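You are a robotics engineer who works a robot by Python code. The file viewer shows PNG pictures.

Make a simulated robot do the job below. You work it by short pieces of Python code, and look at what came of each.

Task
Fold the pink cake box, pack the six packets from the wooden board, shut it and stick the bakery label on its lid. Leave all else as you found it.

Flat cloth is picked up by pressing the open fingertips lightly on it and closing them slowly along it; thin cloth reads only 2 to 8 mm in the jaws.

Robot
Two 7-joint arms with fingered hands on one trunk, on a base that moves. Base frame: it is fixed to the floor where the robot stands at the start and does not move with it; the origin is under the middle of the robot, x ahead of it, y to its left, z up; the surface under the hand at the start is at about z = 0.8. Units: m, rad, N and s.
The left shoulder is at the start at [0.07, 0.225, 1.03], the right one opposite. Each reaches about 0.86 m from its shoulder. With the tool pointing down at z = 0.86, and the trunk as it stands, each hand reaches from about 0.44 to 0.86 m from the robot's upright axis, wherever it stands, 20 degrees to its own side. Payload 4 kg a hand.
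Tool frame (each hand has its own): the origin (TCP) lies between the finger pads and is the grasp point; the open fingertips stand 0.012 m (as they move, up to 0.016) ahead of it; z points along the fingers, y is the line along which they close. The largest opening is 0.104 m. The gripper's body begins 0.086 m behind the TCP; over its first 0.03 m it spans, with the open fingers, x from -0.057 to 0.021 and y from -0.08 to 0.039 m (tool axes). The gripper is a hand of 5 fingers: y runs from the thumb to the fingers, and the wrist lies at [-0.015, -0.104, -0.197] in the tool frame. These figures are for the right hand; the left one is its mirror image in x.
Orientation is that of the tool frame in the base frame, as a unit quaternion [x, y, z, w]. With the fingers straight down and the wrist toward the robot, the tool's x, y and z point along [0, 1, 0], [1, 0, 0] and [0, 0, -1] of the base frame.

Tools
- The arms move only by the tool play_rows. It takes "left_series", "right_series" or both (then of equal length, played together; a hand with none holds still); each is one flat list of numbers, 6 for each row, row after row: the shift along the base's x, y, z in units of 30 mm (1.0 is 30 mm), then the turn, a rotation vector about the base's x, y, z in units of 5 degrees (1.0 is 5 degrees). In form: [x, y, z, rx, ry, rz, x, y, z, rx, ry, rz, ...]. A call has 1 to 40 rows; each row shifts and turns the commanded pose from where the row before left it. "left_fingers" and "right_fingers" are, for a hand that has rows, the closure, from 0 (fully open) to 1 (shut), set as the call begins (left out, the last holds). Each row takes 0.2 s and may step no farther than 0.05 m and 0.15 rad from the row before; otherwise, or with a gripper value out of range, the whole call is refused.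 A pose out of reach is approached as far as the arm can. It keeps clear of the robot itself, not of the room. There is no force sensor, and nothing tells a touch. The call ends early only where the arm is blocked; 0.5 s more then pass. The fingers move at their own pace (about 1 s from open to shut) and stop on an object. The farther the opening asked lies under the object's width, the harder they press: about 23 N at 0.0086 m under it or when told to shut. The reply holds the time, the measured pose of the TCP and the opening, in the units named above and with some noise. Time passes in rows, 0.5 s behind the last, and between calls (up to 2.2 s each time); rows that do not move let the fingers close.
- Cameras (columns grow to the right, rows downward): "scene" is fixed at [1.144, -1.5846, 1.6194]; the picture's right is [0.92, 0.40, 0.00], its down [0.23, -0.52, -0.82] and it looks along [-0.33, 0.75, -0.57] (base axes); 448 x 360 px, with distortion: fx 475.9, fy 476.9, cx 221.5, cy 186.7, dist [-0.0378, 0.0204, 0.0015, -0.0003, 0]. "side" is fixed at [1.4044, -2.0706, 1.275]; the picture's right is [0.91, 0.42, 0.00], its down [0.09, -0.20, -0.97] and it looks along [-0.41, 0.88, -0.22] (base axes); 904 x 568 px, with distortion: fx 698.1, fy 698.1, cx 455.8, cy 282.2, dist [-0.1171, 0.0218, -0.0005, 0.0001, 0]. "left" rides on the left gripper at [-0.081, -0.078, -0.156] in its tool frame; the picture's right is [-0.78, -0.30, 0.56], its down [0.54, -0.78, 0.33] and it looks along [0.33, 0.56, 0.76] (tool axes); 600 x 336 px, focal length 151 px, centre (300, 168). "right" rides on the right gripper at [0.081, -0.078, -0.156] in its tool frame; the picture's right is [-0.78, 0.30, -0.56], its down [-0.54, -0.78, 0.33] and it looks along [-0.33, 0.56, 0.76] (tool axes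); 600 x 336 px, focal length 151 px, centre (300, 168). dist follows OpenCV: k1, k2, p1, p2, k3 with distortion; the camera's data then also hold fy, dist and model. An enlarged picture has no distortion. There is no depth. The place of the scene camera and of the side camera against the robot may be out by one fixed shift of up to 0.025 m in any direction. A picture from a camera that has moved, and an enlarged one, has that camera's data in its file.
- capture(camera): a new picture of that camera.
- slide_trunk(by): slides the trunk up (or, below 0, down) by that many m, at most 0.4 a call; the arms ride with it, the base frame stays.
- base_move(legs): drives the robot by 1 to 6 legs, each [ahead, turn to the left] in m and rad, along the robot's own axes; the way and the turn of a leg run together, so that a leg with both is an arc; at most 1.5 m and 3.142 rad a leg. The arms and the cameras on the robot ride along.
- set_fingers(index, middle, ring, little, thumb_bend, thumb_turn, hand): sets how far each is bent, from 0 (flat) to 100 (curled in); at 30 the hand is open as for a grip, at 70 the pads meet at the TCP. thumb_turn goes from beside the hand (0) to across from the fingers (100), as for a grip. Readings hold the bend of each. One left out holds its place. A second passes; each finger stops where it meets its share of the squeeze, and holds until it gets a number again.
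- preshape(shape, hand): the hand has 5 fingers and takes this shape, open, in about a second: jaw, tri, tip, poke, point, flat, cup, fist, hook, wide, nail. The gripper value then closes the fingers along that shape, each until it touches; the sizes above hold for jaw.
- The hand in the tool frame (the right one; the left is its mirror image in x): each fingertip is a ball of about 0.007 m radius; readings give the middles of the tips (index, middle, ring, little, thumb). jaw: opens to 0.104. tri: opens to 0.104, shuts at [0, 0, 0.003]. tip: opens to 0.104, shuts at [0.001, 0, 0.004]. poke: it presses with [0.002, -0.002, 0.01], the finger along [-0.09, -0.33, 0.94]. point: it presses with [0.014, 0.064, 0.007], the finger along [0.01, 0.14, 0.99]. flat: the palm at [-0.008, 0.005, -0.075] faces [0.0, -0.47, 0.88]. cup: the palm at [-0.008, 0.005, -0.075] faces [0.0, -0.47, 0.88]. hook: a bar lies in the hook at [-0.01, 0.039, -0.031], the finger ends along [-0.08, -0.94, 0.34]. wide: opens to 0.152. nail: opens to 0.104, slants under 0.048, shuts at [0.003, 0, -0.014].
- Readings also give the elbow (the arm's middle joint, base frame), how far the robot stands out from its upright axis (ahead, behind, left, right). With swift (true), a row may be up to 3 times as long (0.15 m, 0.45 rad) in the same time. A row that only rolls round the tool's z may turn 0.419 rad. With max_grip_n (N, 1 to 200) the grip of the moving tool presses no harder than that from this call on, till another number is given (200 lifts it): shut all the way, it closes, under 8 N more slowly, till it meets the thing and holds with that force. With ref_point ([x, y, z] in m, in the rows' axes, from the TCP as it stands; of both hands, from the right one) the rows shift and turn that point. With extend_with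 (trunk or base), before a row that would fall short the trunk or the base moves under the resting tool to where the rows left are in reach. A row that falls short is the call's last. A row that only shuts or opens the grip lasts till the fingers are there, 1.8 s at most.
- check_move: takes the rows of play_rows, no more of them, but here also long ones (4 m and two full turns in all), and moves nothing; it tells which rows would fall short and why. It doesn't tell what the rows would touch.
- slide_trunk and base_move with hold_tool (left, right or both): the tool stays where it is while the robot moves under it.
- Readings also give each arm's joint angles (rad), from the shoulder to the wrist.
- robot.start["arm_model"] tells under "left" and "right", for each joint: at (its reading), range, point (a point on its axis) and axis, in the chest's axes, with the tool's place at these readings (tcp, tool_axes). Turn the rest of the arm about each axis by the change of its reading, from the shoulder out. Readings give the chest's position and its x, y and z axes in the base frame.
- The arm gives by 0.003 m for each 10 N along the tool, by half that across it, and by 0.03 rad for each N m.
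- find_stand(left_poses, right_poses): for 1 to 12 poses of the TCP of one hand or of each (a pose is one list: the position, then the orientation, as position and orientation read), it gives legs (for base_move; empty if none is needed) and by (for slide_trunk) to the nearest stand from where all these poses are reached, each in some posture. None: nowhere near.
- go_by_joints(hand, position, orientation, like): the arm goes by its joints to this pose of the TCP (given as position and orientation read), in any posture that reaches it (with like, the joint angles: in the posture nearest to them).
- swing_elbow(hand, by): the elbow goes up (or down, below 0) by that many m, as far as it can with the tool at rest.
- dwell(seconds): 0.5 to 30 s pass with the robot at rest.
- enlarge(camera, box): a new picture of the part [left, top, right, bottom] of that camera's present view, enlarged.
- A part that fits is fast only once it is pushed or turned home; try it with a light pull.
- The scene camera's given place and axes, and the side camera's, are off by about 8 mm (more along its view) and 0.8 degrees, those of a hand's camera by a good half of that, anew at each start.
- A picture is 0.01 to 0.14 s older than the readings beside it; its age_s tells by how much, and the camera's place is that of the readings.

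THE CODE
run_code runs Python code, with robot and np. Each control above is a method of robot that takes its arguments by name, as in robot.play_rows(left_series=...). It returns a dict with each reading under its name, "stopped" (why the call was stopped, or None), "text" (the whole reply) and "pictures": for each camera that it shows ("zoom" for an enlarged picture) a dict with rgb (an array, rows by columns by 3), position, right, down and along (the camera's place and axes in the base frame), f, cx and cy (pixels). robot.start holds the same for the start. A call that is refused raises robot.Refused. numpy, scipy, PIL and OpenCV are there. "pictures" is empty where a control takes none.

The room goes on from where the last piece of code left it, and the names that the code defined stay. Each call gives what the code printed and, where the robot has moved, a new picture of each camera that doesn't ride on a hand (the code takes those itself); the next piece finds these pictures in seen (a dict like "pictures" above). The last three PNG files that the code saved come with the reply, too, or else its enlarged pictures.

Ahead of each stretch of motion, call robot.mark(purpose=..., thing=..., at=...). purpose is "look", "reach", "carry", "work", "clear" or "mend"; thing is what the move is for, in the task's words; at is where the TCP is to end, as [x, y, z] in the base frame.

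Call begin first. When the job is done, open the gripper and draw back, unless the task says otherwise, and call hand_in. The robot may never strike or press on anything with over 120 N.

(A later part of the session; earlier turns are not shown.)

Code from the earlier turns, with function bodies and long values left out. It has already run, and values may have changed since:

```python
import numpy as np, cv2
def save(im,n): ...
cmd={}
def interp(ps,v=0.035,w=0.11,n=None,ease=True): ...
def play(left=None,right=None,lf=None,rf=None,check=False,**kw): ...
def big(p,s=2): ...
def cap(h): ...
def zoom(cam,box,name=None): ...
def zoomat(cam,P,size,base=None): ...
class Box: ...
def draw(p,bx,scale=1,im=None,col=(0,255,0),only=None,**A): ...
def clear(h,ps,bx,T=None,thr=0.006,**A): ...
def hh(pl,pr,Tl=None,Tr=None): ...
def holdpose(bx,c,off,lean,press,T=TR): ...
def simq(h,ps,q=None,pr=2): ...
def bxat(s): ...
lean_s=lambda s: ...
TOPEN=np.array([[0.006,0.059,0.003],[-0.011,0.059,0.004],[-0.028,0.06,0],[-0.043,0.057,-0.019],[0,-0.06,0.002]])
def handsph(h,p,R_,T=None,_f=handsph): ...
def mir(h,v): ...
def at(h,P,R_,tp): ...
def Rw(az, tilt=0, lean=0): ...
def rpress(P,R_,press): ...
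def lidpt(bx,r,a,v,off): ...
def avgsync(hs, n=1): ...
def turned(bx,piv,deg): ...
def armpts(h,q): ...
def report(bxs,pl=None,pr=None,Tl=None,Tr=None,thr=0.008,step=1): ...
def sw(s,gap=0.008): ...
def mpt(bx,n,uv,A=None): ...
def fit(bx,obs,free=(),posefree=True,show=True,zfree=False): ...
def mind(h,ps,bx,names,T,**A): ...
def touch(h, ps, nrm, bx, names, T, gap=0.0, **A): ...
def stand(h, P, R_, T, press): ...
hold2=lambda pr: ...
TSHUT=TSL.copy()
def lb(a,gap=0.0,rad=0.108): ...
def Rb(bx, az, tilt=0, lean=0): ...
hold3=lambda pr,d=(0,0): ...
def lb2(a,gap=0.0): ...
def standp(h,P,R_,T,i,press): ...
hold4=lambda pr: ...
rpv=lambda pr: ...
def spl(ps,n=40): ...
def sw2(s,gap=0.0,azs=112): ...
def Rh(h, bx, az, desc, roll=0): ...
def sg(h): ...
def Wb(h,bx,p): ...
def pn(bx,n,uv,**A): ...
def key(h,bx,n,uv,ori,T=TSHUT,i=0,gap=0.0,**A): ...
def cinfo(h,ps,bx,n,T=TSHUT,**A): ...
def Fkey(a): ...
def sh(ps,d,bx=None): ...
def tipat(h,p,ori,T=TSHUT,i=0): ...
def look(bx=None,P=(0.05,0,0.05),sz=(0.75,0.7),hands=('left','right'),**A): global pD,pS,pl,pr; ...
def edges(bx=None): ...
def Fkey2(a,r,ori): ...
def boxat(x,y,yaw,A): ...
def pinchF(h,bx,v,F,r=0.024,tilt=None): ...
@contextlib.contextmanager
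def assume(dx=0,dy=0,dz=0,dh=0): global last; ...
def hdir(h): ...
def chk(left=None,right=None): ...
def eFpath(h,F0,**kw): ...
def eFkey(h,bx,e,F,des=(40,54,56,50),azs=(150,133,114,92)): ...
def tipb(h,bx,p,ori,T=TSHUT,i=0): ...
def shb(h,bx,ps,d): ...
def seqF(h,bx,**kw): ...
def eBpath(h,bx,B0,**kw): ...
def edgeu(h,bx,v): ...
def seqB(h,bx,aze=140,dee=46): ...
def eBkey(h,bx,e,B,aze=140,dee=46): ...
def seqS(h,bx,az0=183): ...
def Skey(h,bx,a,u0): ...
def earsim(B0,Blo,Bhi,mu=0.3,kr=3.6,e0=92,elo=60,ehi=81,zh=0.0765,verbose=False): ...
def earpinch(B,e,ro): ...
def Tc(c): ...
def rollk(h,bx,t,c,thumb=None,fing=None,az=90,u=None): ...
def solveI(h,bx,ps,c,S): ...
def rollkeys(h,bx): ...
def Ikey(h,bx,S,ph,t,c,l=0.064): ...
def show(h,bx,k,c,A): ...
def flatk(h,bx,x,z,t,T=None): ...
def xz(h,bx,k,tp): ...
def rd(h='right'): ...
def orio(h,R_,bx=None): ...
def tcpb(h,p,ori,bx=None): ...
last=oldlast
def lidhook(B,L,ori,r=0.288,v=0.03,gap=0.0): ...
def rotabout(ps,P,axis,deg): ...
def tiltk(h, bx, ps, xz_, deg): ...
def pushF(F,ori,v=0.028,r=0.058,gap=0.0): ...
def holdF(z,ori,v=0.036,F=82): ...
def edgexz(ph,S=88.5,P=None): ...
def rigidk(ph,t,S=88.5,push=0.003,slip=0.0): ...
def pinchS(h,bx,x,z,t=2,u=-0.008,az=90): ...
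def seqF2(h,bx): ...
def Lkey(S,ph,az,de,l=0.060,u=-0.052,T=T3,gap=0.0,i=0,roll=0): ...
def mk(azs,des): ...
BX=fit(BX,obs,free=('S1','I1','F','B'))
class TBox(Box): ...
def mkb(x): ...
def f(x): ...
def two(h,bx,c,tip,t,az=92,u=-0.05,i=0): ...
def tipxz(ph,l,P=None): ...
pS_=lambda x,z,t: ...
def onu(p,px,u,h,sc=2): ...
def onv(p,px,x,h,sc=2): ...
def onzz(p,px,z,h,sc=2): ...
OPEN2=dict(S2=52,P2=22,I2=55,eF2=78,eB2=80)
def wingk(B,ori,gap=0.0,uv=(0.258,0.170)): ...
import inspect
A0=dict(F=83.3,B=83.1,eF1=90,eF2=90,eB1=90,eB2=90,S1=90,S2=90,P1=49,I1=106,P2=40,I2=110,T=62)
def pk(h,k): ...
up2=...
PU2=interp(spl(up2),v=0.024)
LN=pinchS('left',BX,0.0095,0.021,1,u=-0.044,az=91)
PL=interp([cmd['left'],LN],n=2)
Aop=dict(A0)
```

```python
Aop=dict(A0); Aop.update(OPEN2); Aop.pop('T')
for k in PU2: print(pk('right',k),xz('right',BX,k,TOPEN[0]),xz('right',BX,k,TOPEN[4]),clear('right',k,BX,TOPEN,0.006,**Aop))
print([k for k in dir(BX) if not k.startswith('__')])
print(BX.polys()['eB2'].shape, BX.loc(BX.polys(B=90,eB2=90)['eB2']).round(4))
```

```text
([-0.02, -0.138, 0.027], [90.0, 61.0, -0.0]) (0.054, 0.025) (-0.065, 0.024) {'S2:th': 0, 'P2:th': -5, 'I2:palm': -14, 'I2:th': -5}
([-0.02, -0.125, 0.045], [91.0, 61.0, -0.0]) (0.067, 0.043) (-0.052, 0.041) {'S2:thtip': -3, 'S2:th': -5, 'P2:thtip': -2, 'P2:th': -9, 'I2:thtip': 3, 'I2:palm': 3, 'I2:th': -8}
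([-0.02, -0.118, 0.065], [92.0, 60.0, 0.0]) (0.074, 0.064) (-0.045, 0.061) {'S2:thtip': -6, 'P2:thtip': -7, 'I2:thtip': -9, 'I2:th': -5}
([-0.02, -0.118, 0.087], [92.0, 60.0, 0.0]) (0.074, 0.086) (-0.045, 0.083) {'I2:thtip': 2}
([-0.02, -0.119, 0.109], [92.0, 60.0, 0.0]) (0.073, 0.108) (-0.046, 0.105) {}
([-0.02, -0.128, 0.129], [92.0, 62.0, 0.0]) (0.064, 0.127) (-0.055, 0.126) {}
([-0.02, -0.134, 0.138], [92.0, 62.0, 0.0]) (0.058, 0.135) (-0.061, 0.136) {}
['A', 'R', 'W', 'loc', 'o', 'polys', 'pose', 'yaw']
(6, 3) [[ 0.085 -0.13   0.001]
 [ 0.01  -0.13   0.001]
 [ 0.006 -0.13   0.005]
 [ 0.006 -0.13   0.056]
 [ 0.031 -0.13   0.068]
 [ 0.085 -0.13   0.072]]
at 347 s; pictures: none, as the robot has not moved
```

```python
up2=[cmd['right'],tcpb('right',(-0.02,0.136,0.036),(90,61,0)),tcpb('right',(-0.02,0.131,0.06),(91,61,0)),tcpb('right',(-0.02,0.131,0.10),(92,62,0)),tcpb('right',(-0.02,0.142,0.138),(92,64,0))]
PU2=interp(spl(up2),v=0.024)
print(chk(PL,PU2))
robot.mark(purpose='mend',thing='right side wall of the cake box',at=PU2[-1][0].round(3).tolist())
r=play(PL,PU2,rf=0.0)
rd('left'); rd('right')
look(BX,**Aop)
```

```text
every row is in reach
left pos [ 0.84  -0.821  0.826] err mm [-0.3  1.1  3.5] rot [ 0.1 -0.4  0.1] w 0.0296 q [ 0.74  0.91 -1.57  1.88 -1.95  0.53  2.62] elb [ 0.827 -1.198  1.161]
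right pos [ 0.88  -0.561  0.941] err mm [-0.1 -1.2  1.1] rot [-0.3 -0.  -0.4] w 0.0987 q [ 0.99  0.94 -1.42  1.91 -1.53  0.93  2.26] elb [ 1.152 -0.301  1.206]
[59.0, 58.0, 59.0, 61.0, 60.0, 100.0] x,z: [(0.032, 0.022), (0.033, 0.022), (0.032, 0.026), (0.031, 0.037), (-0.008, 0.023)] u [-0.049 -0.032 -0.016  0.    -0.043] err [ 0.6 -1.   3.5]
[31.0, 30.0, 30.0, 31.0, 2.0, 97.0] x,z: [(0.049, 0.135), (0.05, 0.134), (0.049, 0.136), (0.047, 0.157), (-0.067, 0.14)] u [-0.024 -0.007  0.011  0.025 -0.023] err [-0.2  1.2  1.1]
at 349 s; pictures: scene, side, a.png, b.png, c.png
```

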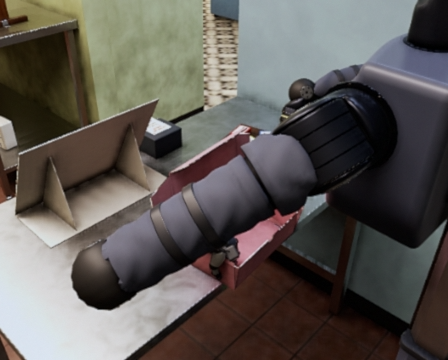

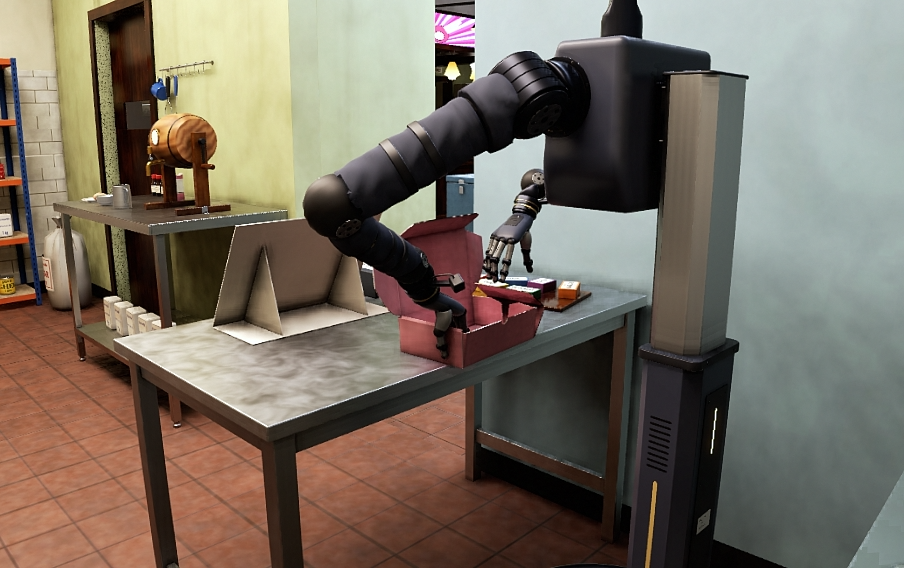

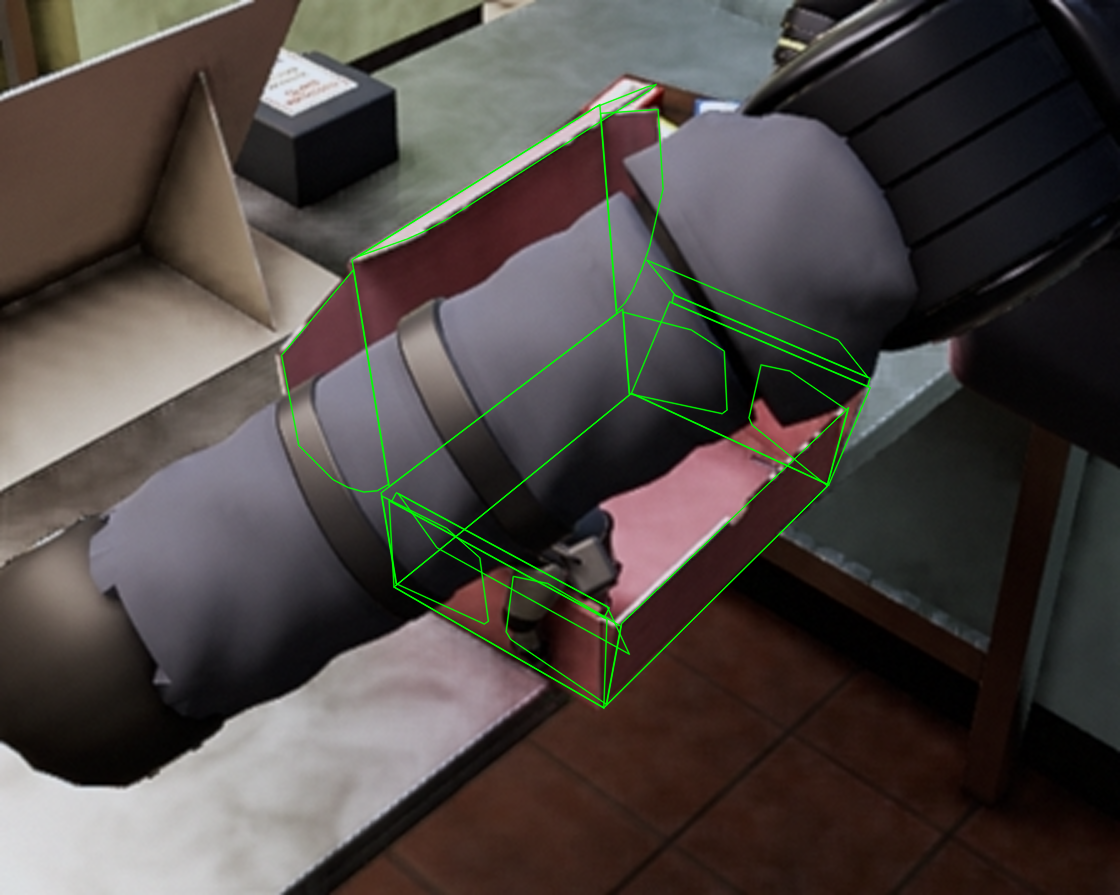

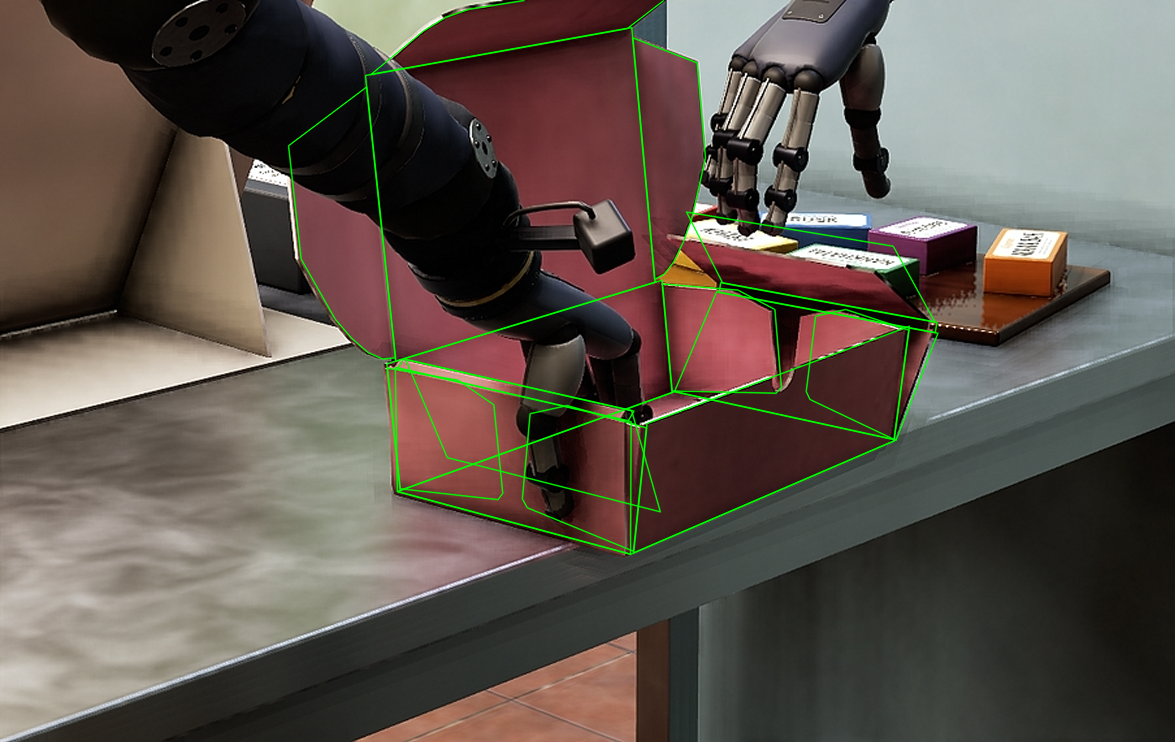

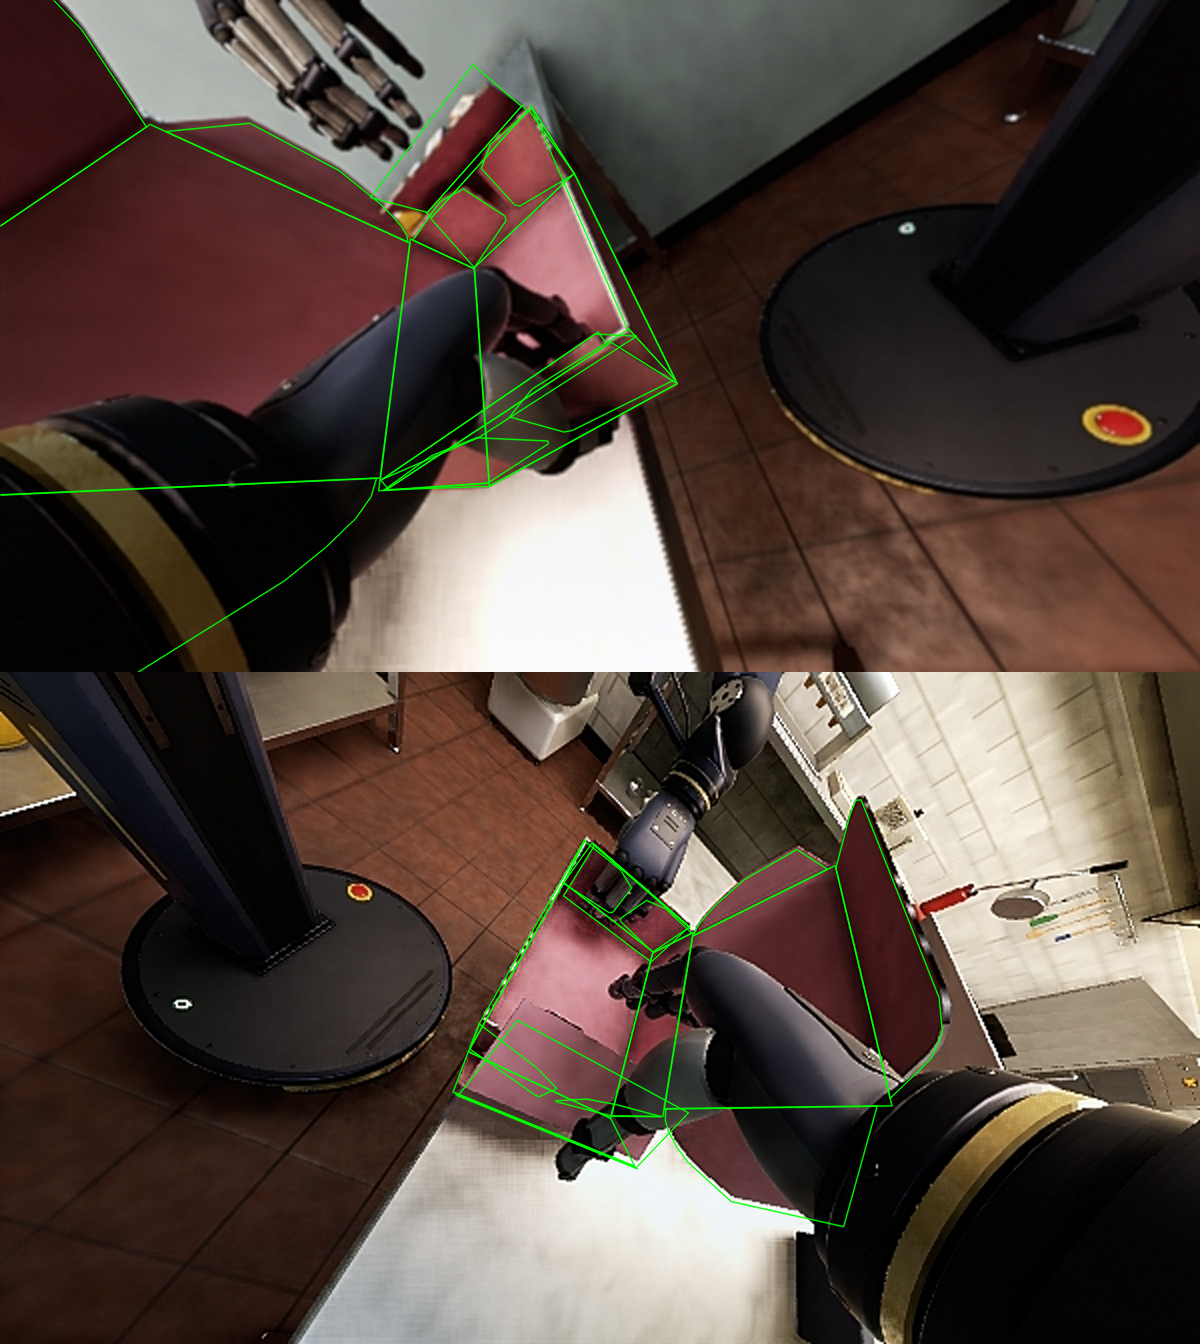

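```python
z1=zoomat('side',BX.W((0,-0.13,0.06)),0.26)
Aop.update(S2=54,P2=38,I2=56,eF2=84,eB2=84)
save(draw(z1,BX,1.3,only=['S2','P2','I2','eF2','eB2','F','B'],**Aop),'a')
save(big(z1['rgb'],1.3) if False else z1['rgb'],'b')
pr=cap('right'); zr=zoom('right',[200,130,380,280]); save(draw(zr,BX,1.3,only=['S2','P2','I2','eF2','eB2','F','B'],**Aop),'c')
print(z1['rgb'].shape,zr['rgb'].shape)
```

```text
(571, 904, 3) (336, 600, 3)
at 349 s; pictures: a.png, b.png, c.png
```

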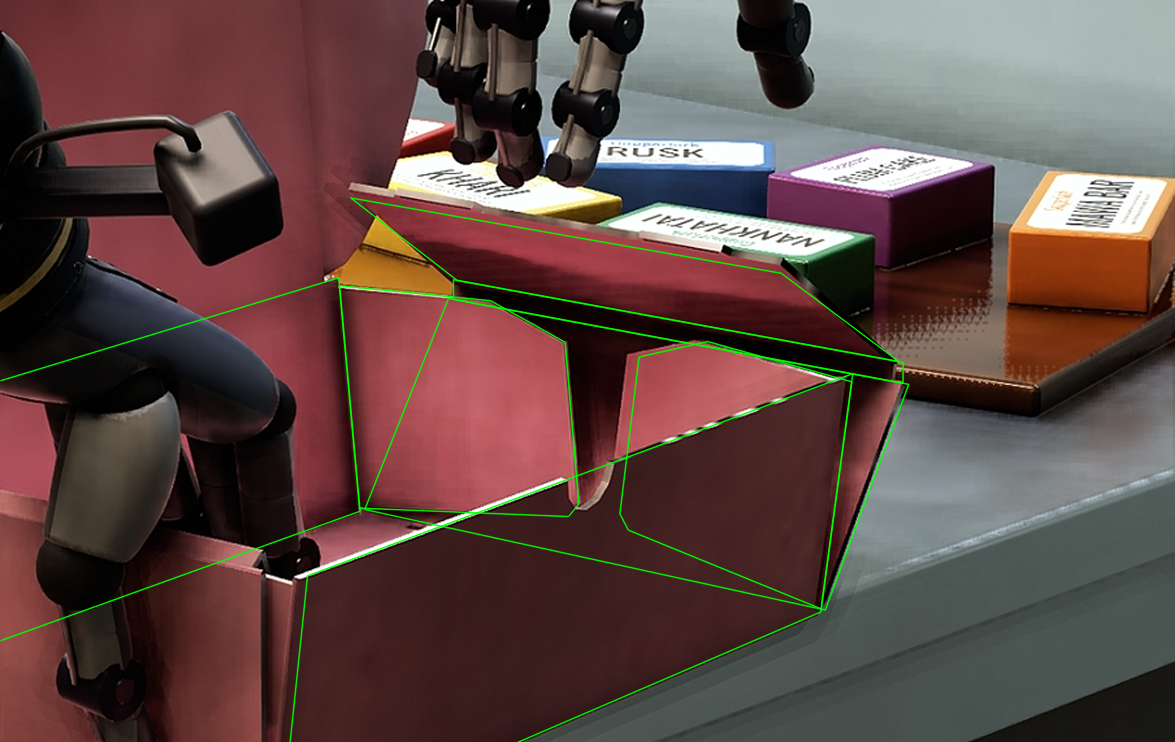

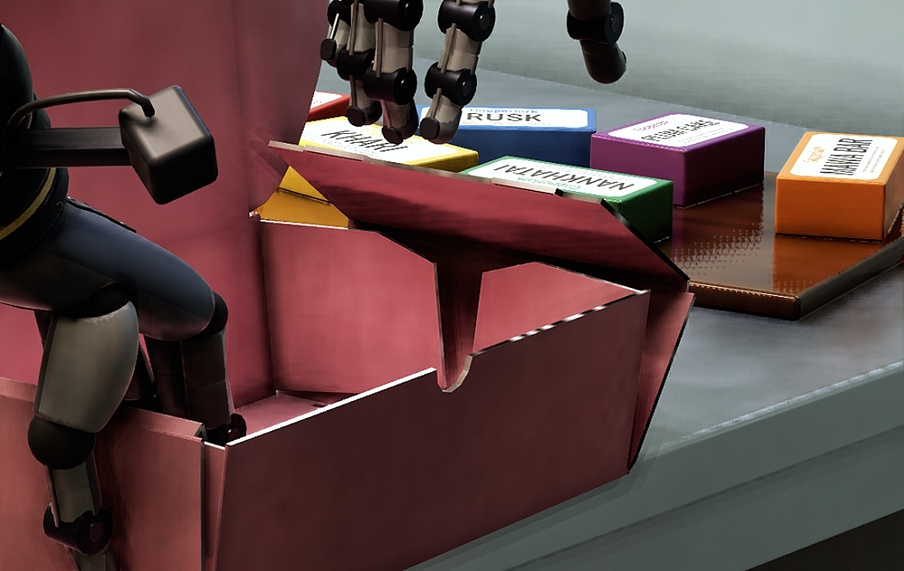

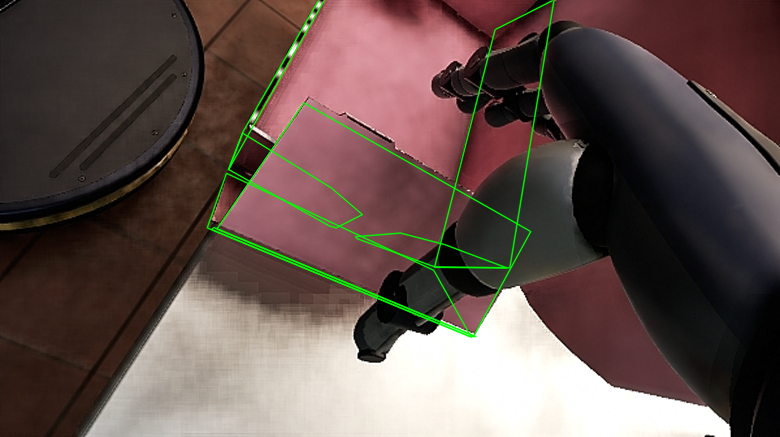

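```python
def rp(x,z,u=-0.022,t=1,az=92): return two('right',BX,1.0,(x,z),t,az=az,u=u)
K=[cmd['right'],rp(-0.005,0.118),rp(-0.005,0.103),rp(0.001,0.093),rp(0.005,0.084),rp(0.005,0.073)]
PR=interp(K[:2],n=5,ease=False)+interp(K[1:3],n=2,ease=False)+interp(K[2:5],n=4,ease=False)+interp(K[4:],n=3,ease=False)
for k in PR: print(xz('right',BX,k,TSHUT[0]),xz('right',BX,k,TSHUT[4]),end=' | ')
print(chk(None,PR))
robot.mark(purpose='work',thing='right side wall of the cake box, pressing the ears down',at=PR[-1][0].round(3).tolist())
r=play(None,PR,rf=1.0)
rd('left'); rd('right')
Apr=dict(Aop); Apr.update(S2=58,P2=50,I2=66,eF2=88,eB2=88)
look(BX,**Apr)
```

```text
(-0.006, 0.13) (-0.009, 0.134) | (-0.006, 0.127) (-0.008, 0.131) | (-0.006, 0.124) (-0.008, 0.128) | (-0.005, 0.121) (-0.008, 0.125) | (-0.005, 0.118) (-0.008, 0.122) | (-0.005, 0.11) (-0.008, 0.115) | (-0.005, 0.103) (-0.008, 0.107) | (-0.002, 0.098) (-0.005, 0.102) | (0.001, 0.094) (-0.002, 0.098) | (0.003, 0.089) (0.0, 0.093) | (0.005, 0.084) (0.002, 0.088) | (0.005, 0.08) (0.002, 0.084) | (0.005, 0.077) (0.002, 0.081) | (0.005, 0.073) (0.002, 0.077) | every row is in reach
right pos [ 0.873 -0.568  0.881] err mm [0.8 0.8 1.7] rot [-0.3  0.1 -0.3] w 0.0641 q [ 0.88  0.87 -1.44  1.75 -1.5   0.83  2.11] elb [ 1.147 -0.317  1.178]
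[59.0, 59.0, 60.0, 61.0, 60.0, 100.0] x,z: [(0.033, 0.022), (0.032, 0.022), (0.031, 0.026), (0.031, 0.037), (-0.007, 0.022)] u [-0.048 -0.032 -0.016  0.    -0.044] err [ 0.8 -1.2  3.3]
[36.0, 71.0, 69.0, 67.0, 36.0, 99.0] x,z: [(0.051, 0.076), (0.004, 0.075), (0.008, 0.079), (0.012, 0.091), (-0.049, 0.075)] u [-0.02  -0.005  0.013  0.028 -0.017] err [-0.6 -1.   1.7]
at 353 s; pictures: scene, side, a.png, b.png, c.png
```

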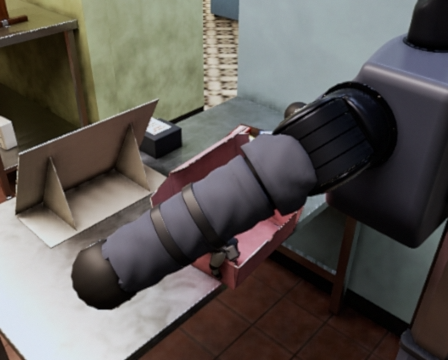

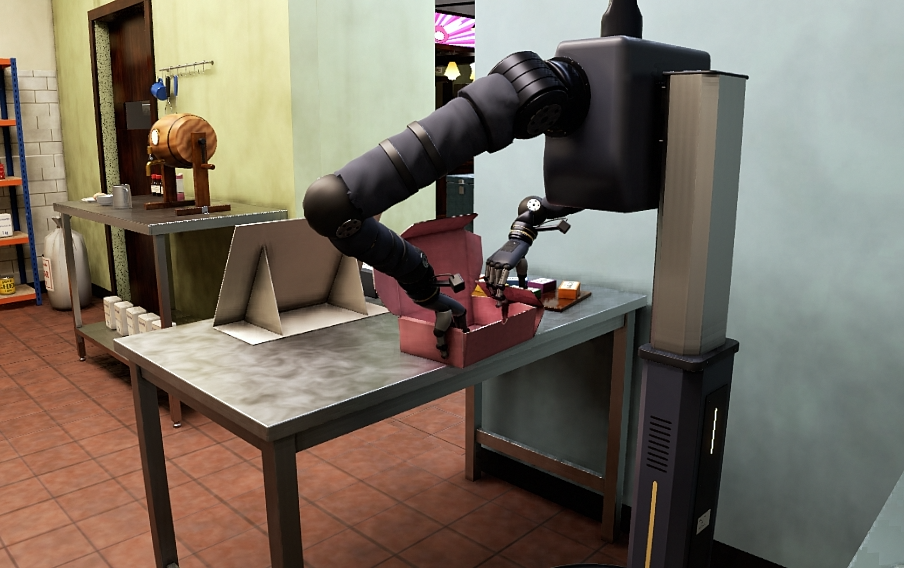

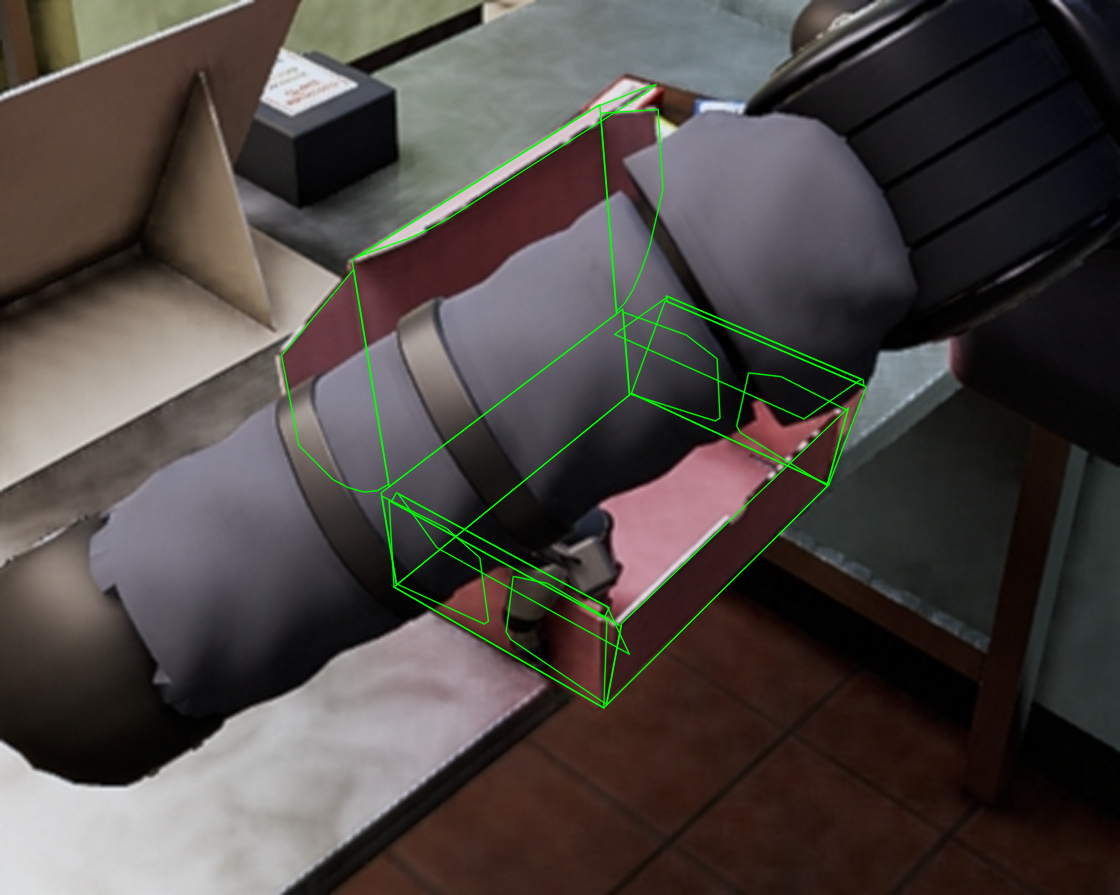

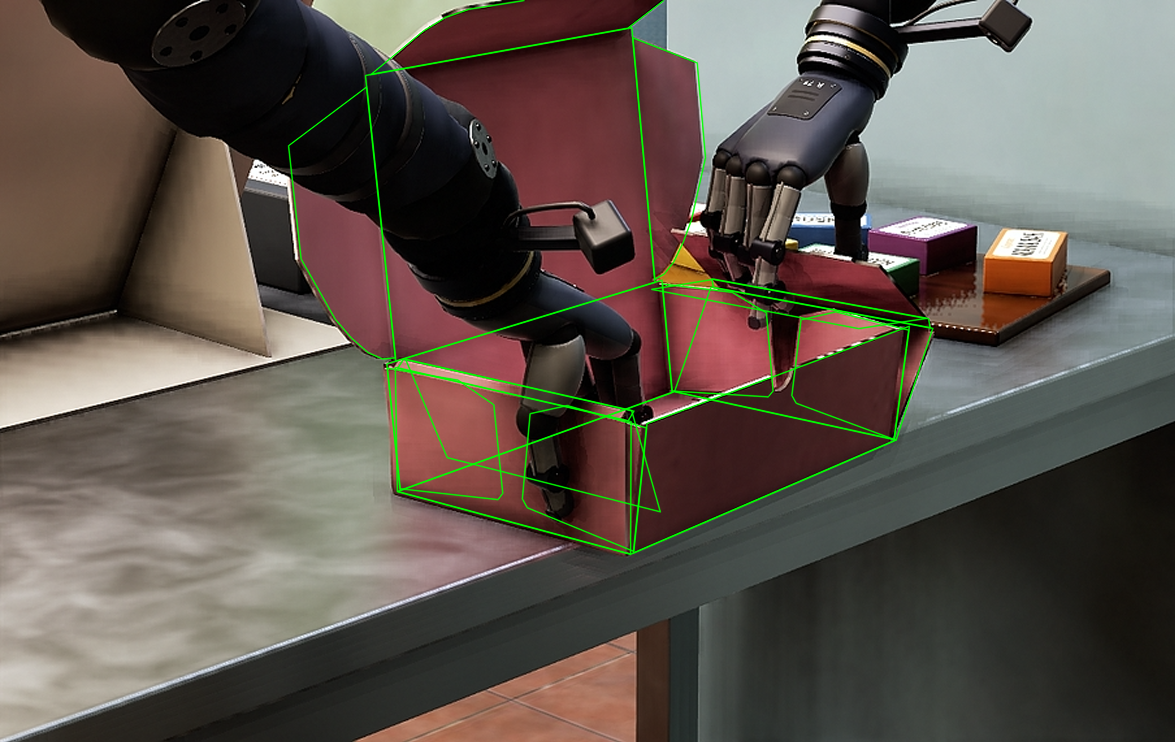

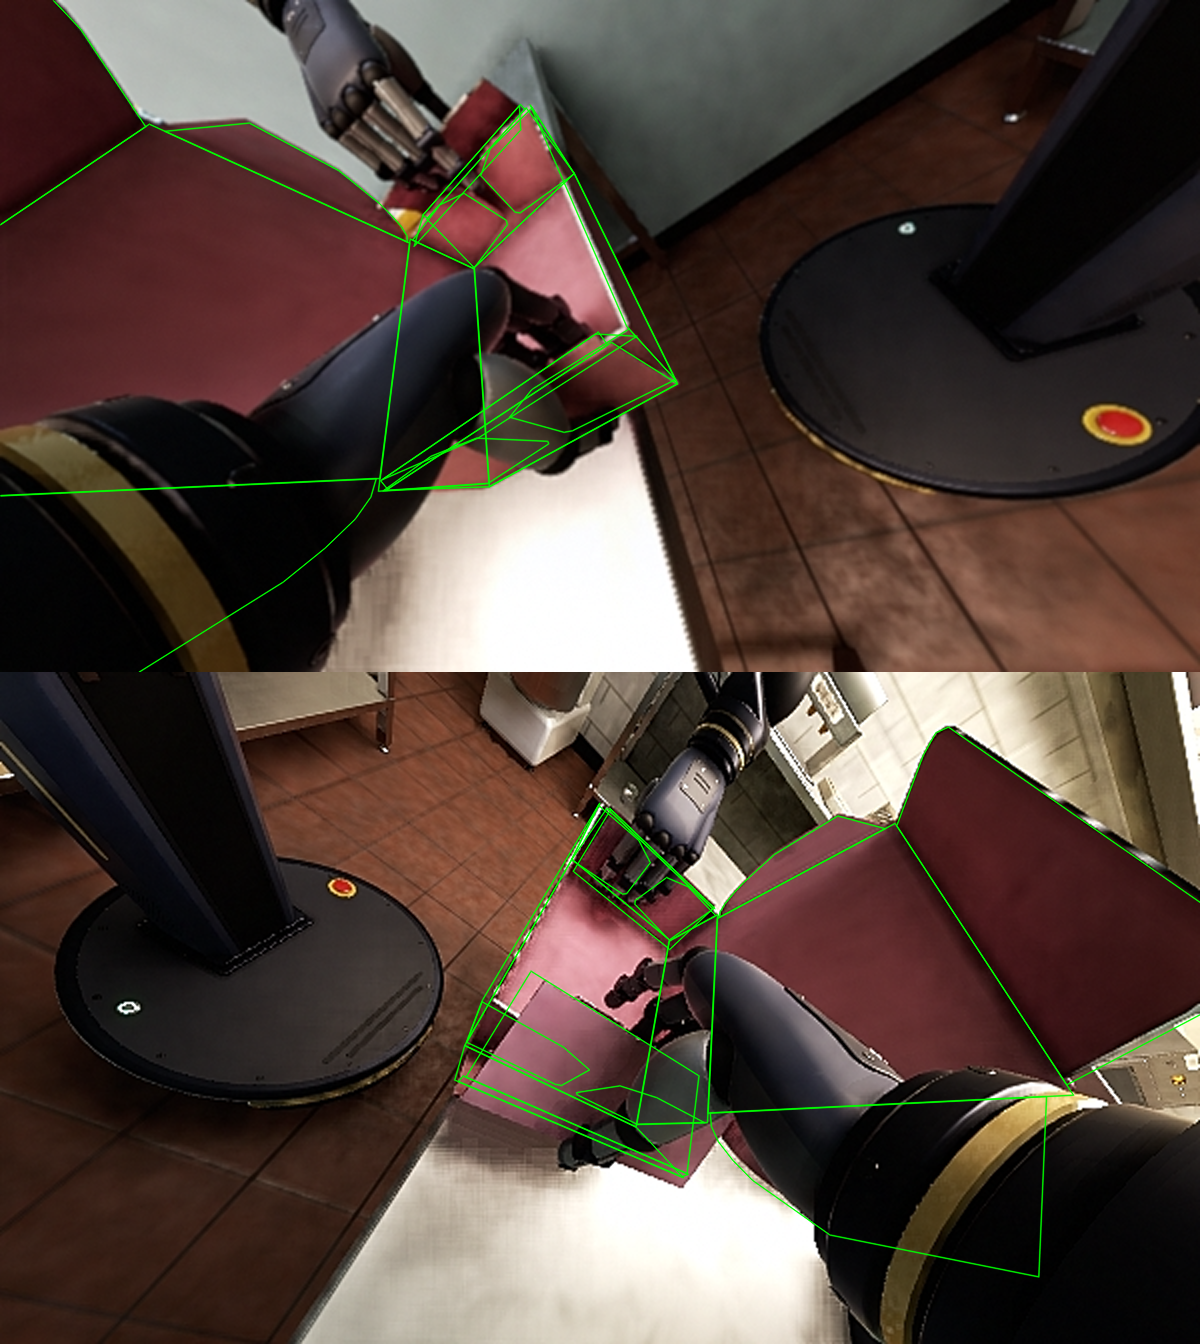

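```python
c3=0.3
def rq(x,z,u=-0.022,t=1,az=92): return two('right',BX,c3,(x,z),t,az=az,u=u)
K=[cmd['right'],rq(0.046,0.080),rq(0.046,0.105),rq(0.040,0.126),rq(0.018,0.133),rq(-0.001,0.126),rq(-0.005,0.116)]
PR=interp(K[:2],n=3,ease=False)+interp(spl(K[1:]),v=0.018)
for k in PR: print(xz('right',BX,k,Tc(c3)[0]),xz('right',BX,k,Tc(c3)[4]),end=' | ')
print(chk(None,PR))
robot.mark(purpose='mend',thing='right side wall of the cake box',at=PR[-1][0].round(3).tolist())
r=play(None,PR,rf=c3)
rd('left'); rd('right')
look(BX,**Aop)
```

```text
(0.046, 0.075) (-0.042, 0.074) | (0.046, 0.077) (-0.042, 0.077) | (0.046, 0.08) (-0.041, 0.079) | (0.046, 0.089) (-0.041, 0.088) | (0.046, 0.106) (-0.041, 0.105) | (0.042, 0.122) (-0.045, 0.122) | (0.029, 0.131) (-0.059, 0.131) | (0.012, 0.132) (-0.075, 0.132) | (-0.002, 0.124) (-0.09, 0.124) | (-0.005, 0.116) (-0.092, 0.115) | every row is in reach
right pos [ 0.887 -0.52   0.923] err mm [-0.1  0.4  0.7] rot [-0.4  0.1 -0.3] w 0.0702 q [ 0.91  1.01 -1.37  1.82 -1.38  0.92  2.02] elb [ 1.176 -0.296  1.208]
[59.0, 59.0, 61.0, 61.0, 60.0, 100.0] x,z: [(0.032, 0.02), (0.033, 0.021), (0.03, 0.026), (0.031, 0.037), (-0.008, 0.022)] u [-0.05  -0.031 -0.016 -0.    -0.044] err [ 0.4 -1.6  2.8]
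[42.0, 42.0, 42.0, 43.0, 44.0, 99.0] x,z: [(-0.005, 0.119), (-0.007, 0.119), (-0.007, 0.123), (-0.006, 0.135), (-0.092, 0.118)] u [-0.021 -0.004  0.013  0.027 -0.019] err [ 0.2 -0.4  0.7]
at 358 s; pictures: scene, side, a.png, b.png, c.png
```

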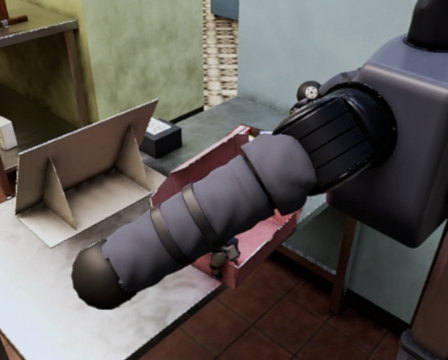

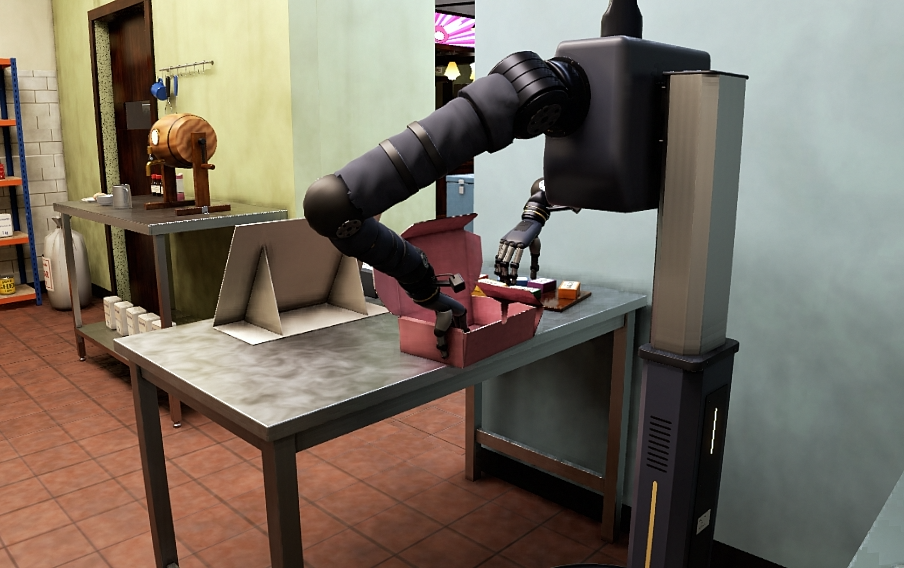

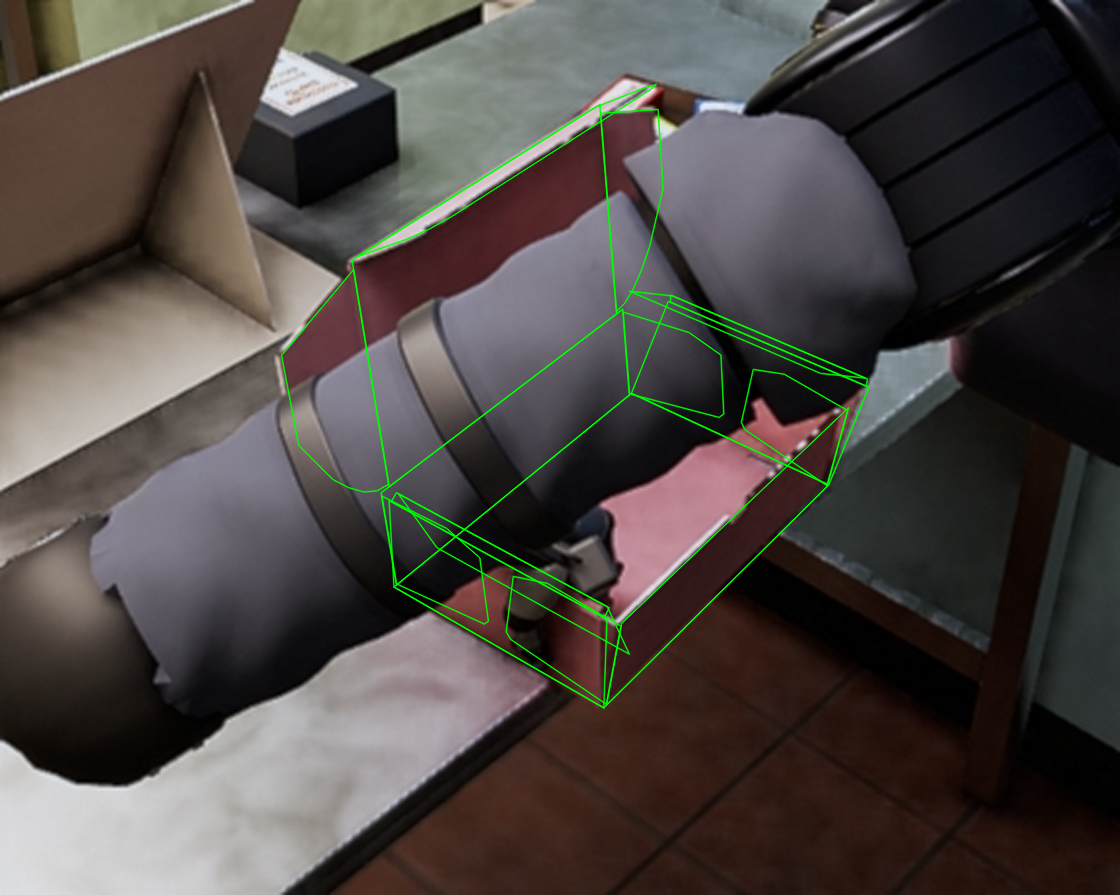

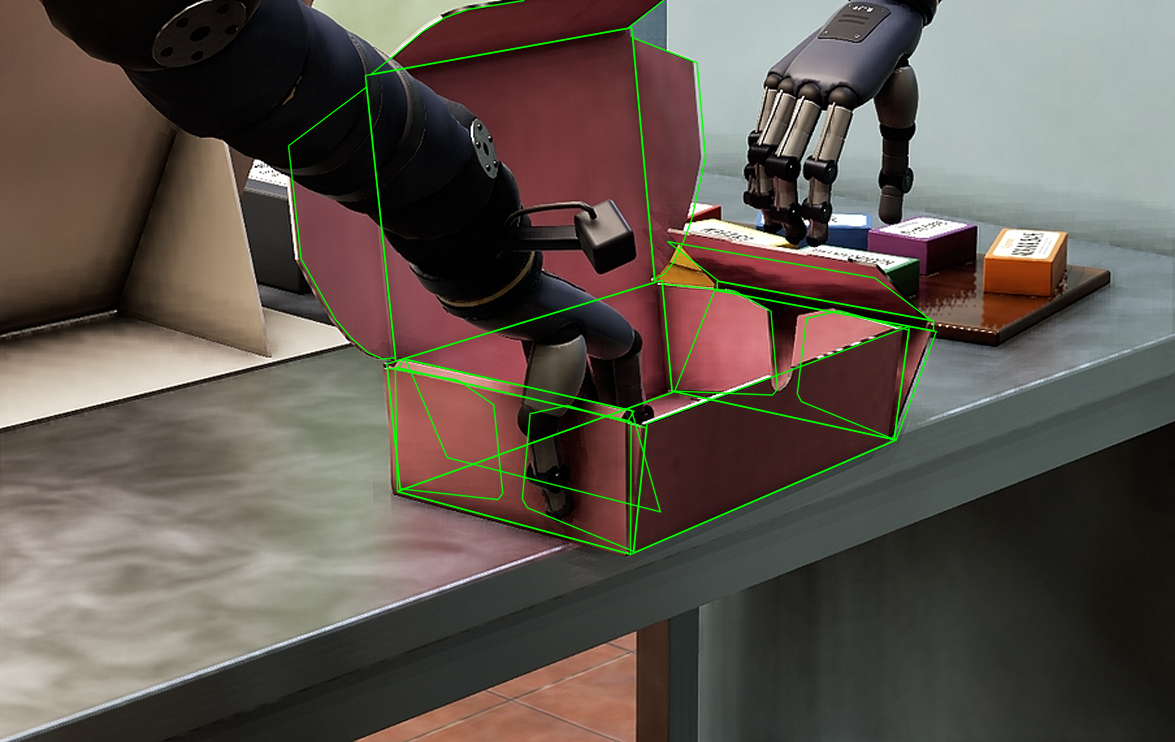

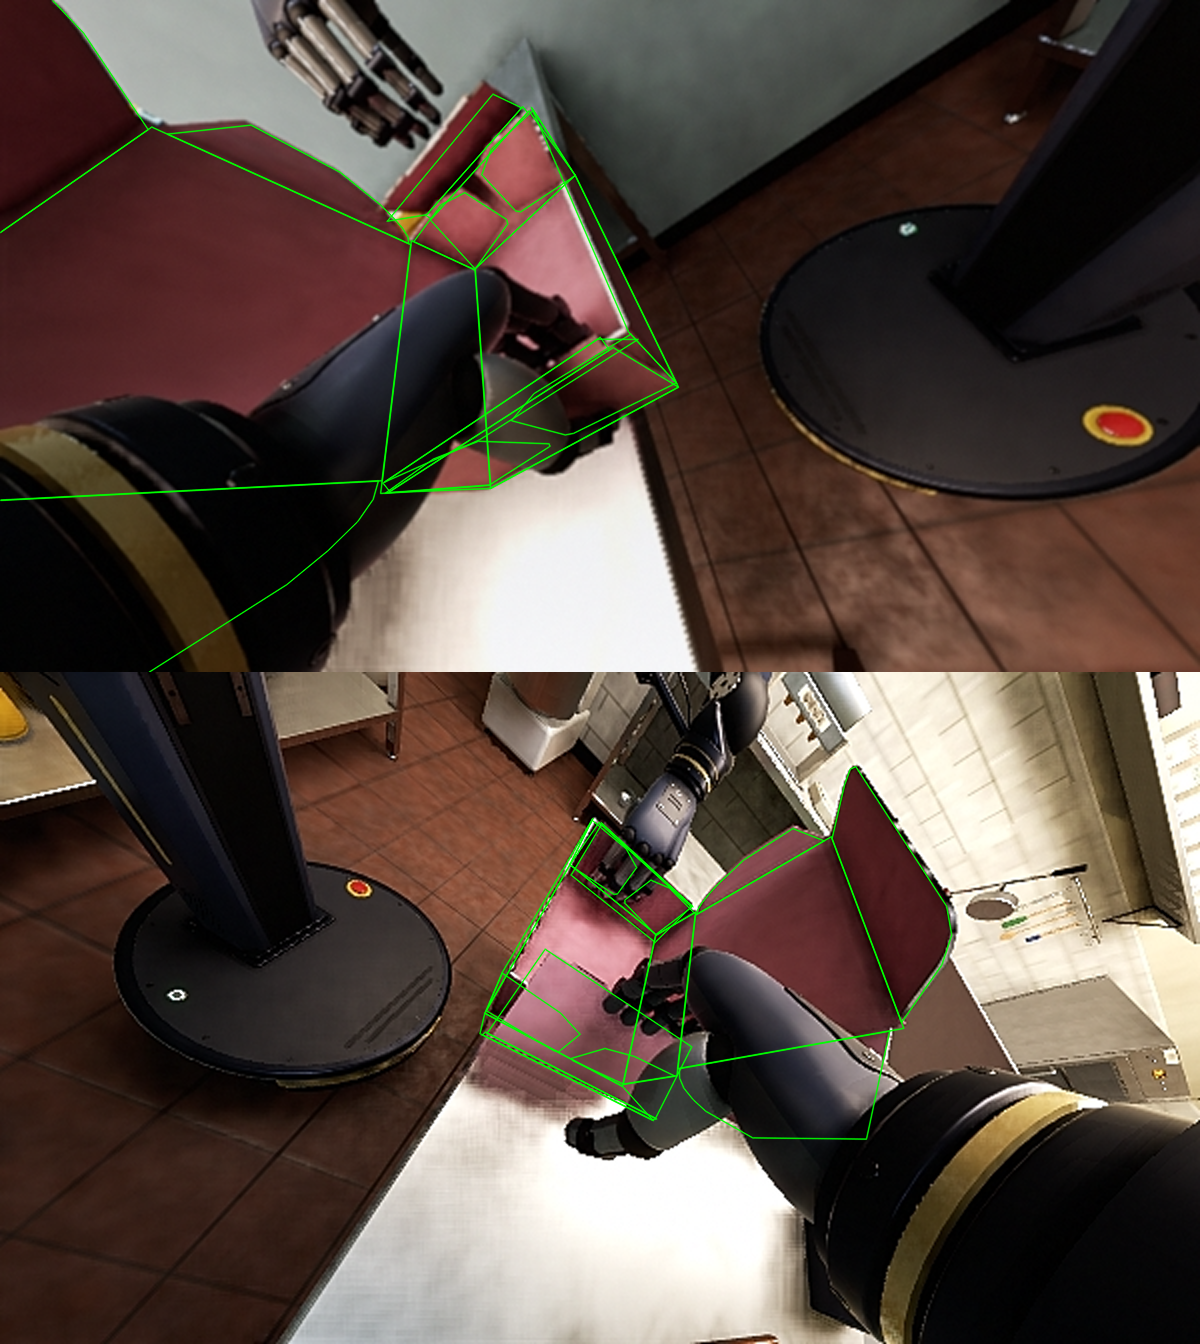

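```python
K=[cmd['right'],rq(-0.005,0.103),rq(0.001,0.093),rq(0.005,0.084),rq(0.005,0.074)]
PR=interp(K[:2],n=2,ease=False)+interp(K[1:4],n=3,ease=False)+interp(K[3:],n=3,ease=False)
print(chk(None,PR))
robot.mark(purpose='work',thing='right side wall of the cake box, pressing the ears down',at=PR[-1][0].round(3).tolist())
r=play(None,PR)
rd('left'); rd('right')
look(BX,**Apr)
```

```text
every row is in reach
right pos [ 0.884 -0.533  0.888] err mm [-0.8 -2.7  7.3] rot [-1.6  0.5 -0.4] w 0.0722 q [ 0.87  0.96 -1.41  1.74 -1.37  0.85  1.96] elb [ 1.167 -0.305  1.188]
[59.0, 59.0, 61.0, 61.0, 59.0, 100.0] x,z: [(0.032, 0.02), (0.033, 0.021), (0.031, 0.025), (0.031, 0.036), (-0.008, 0.022)] u [-0.05  -0.032 -0.016 -0.    -0.044] err [ 0.2 -1.2  2.5]
[40.0, 42.0, 42.0, 43.0, 43.0, 99.0] x,z: [(0.012, 0.085), (0.008, 0.085), (0.007, 0.088), (0.007, 0.101), (-0.079, 0.082)] u [-0.022 -0.004  0.013  0.027 -0.019] err [0.1 2.8 7.3]
at 360 s; pictures: scene, side, a.png, b.png, c.png
```

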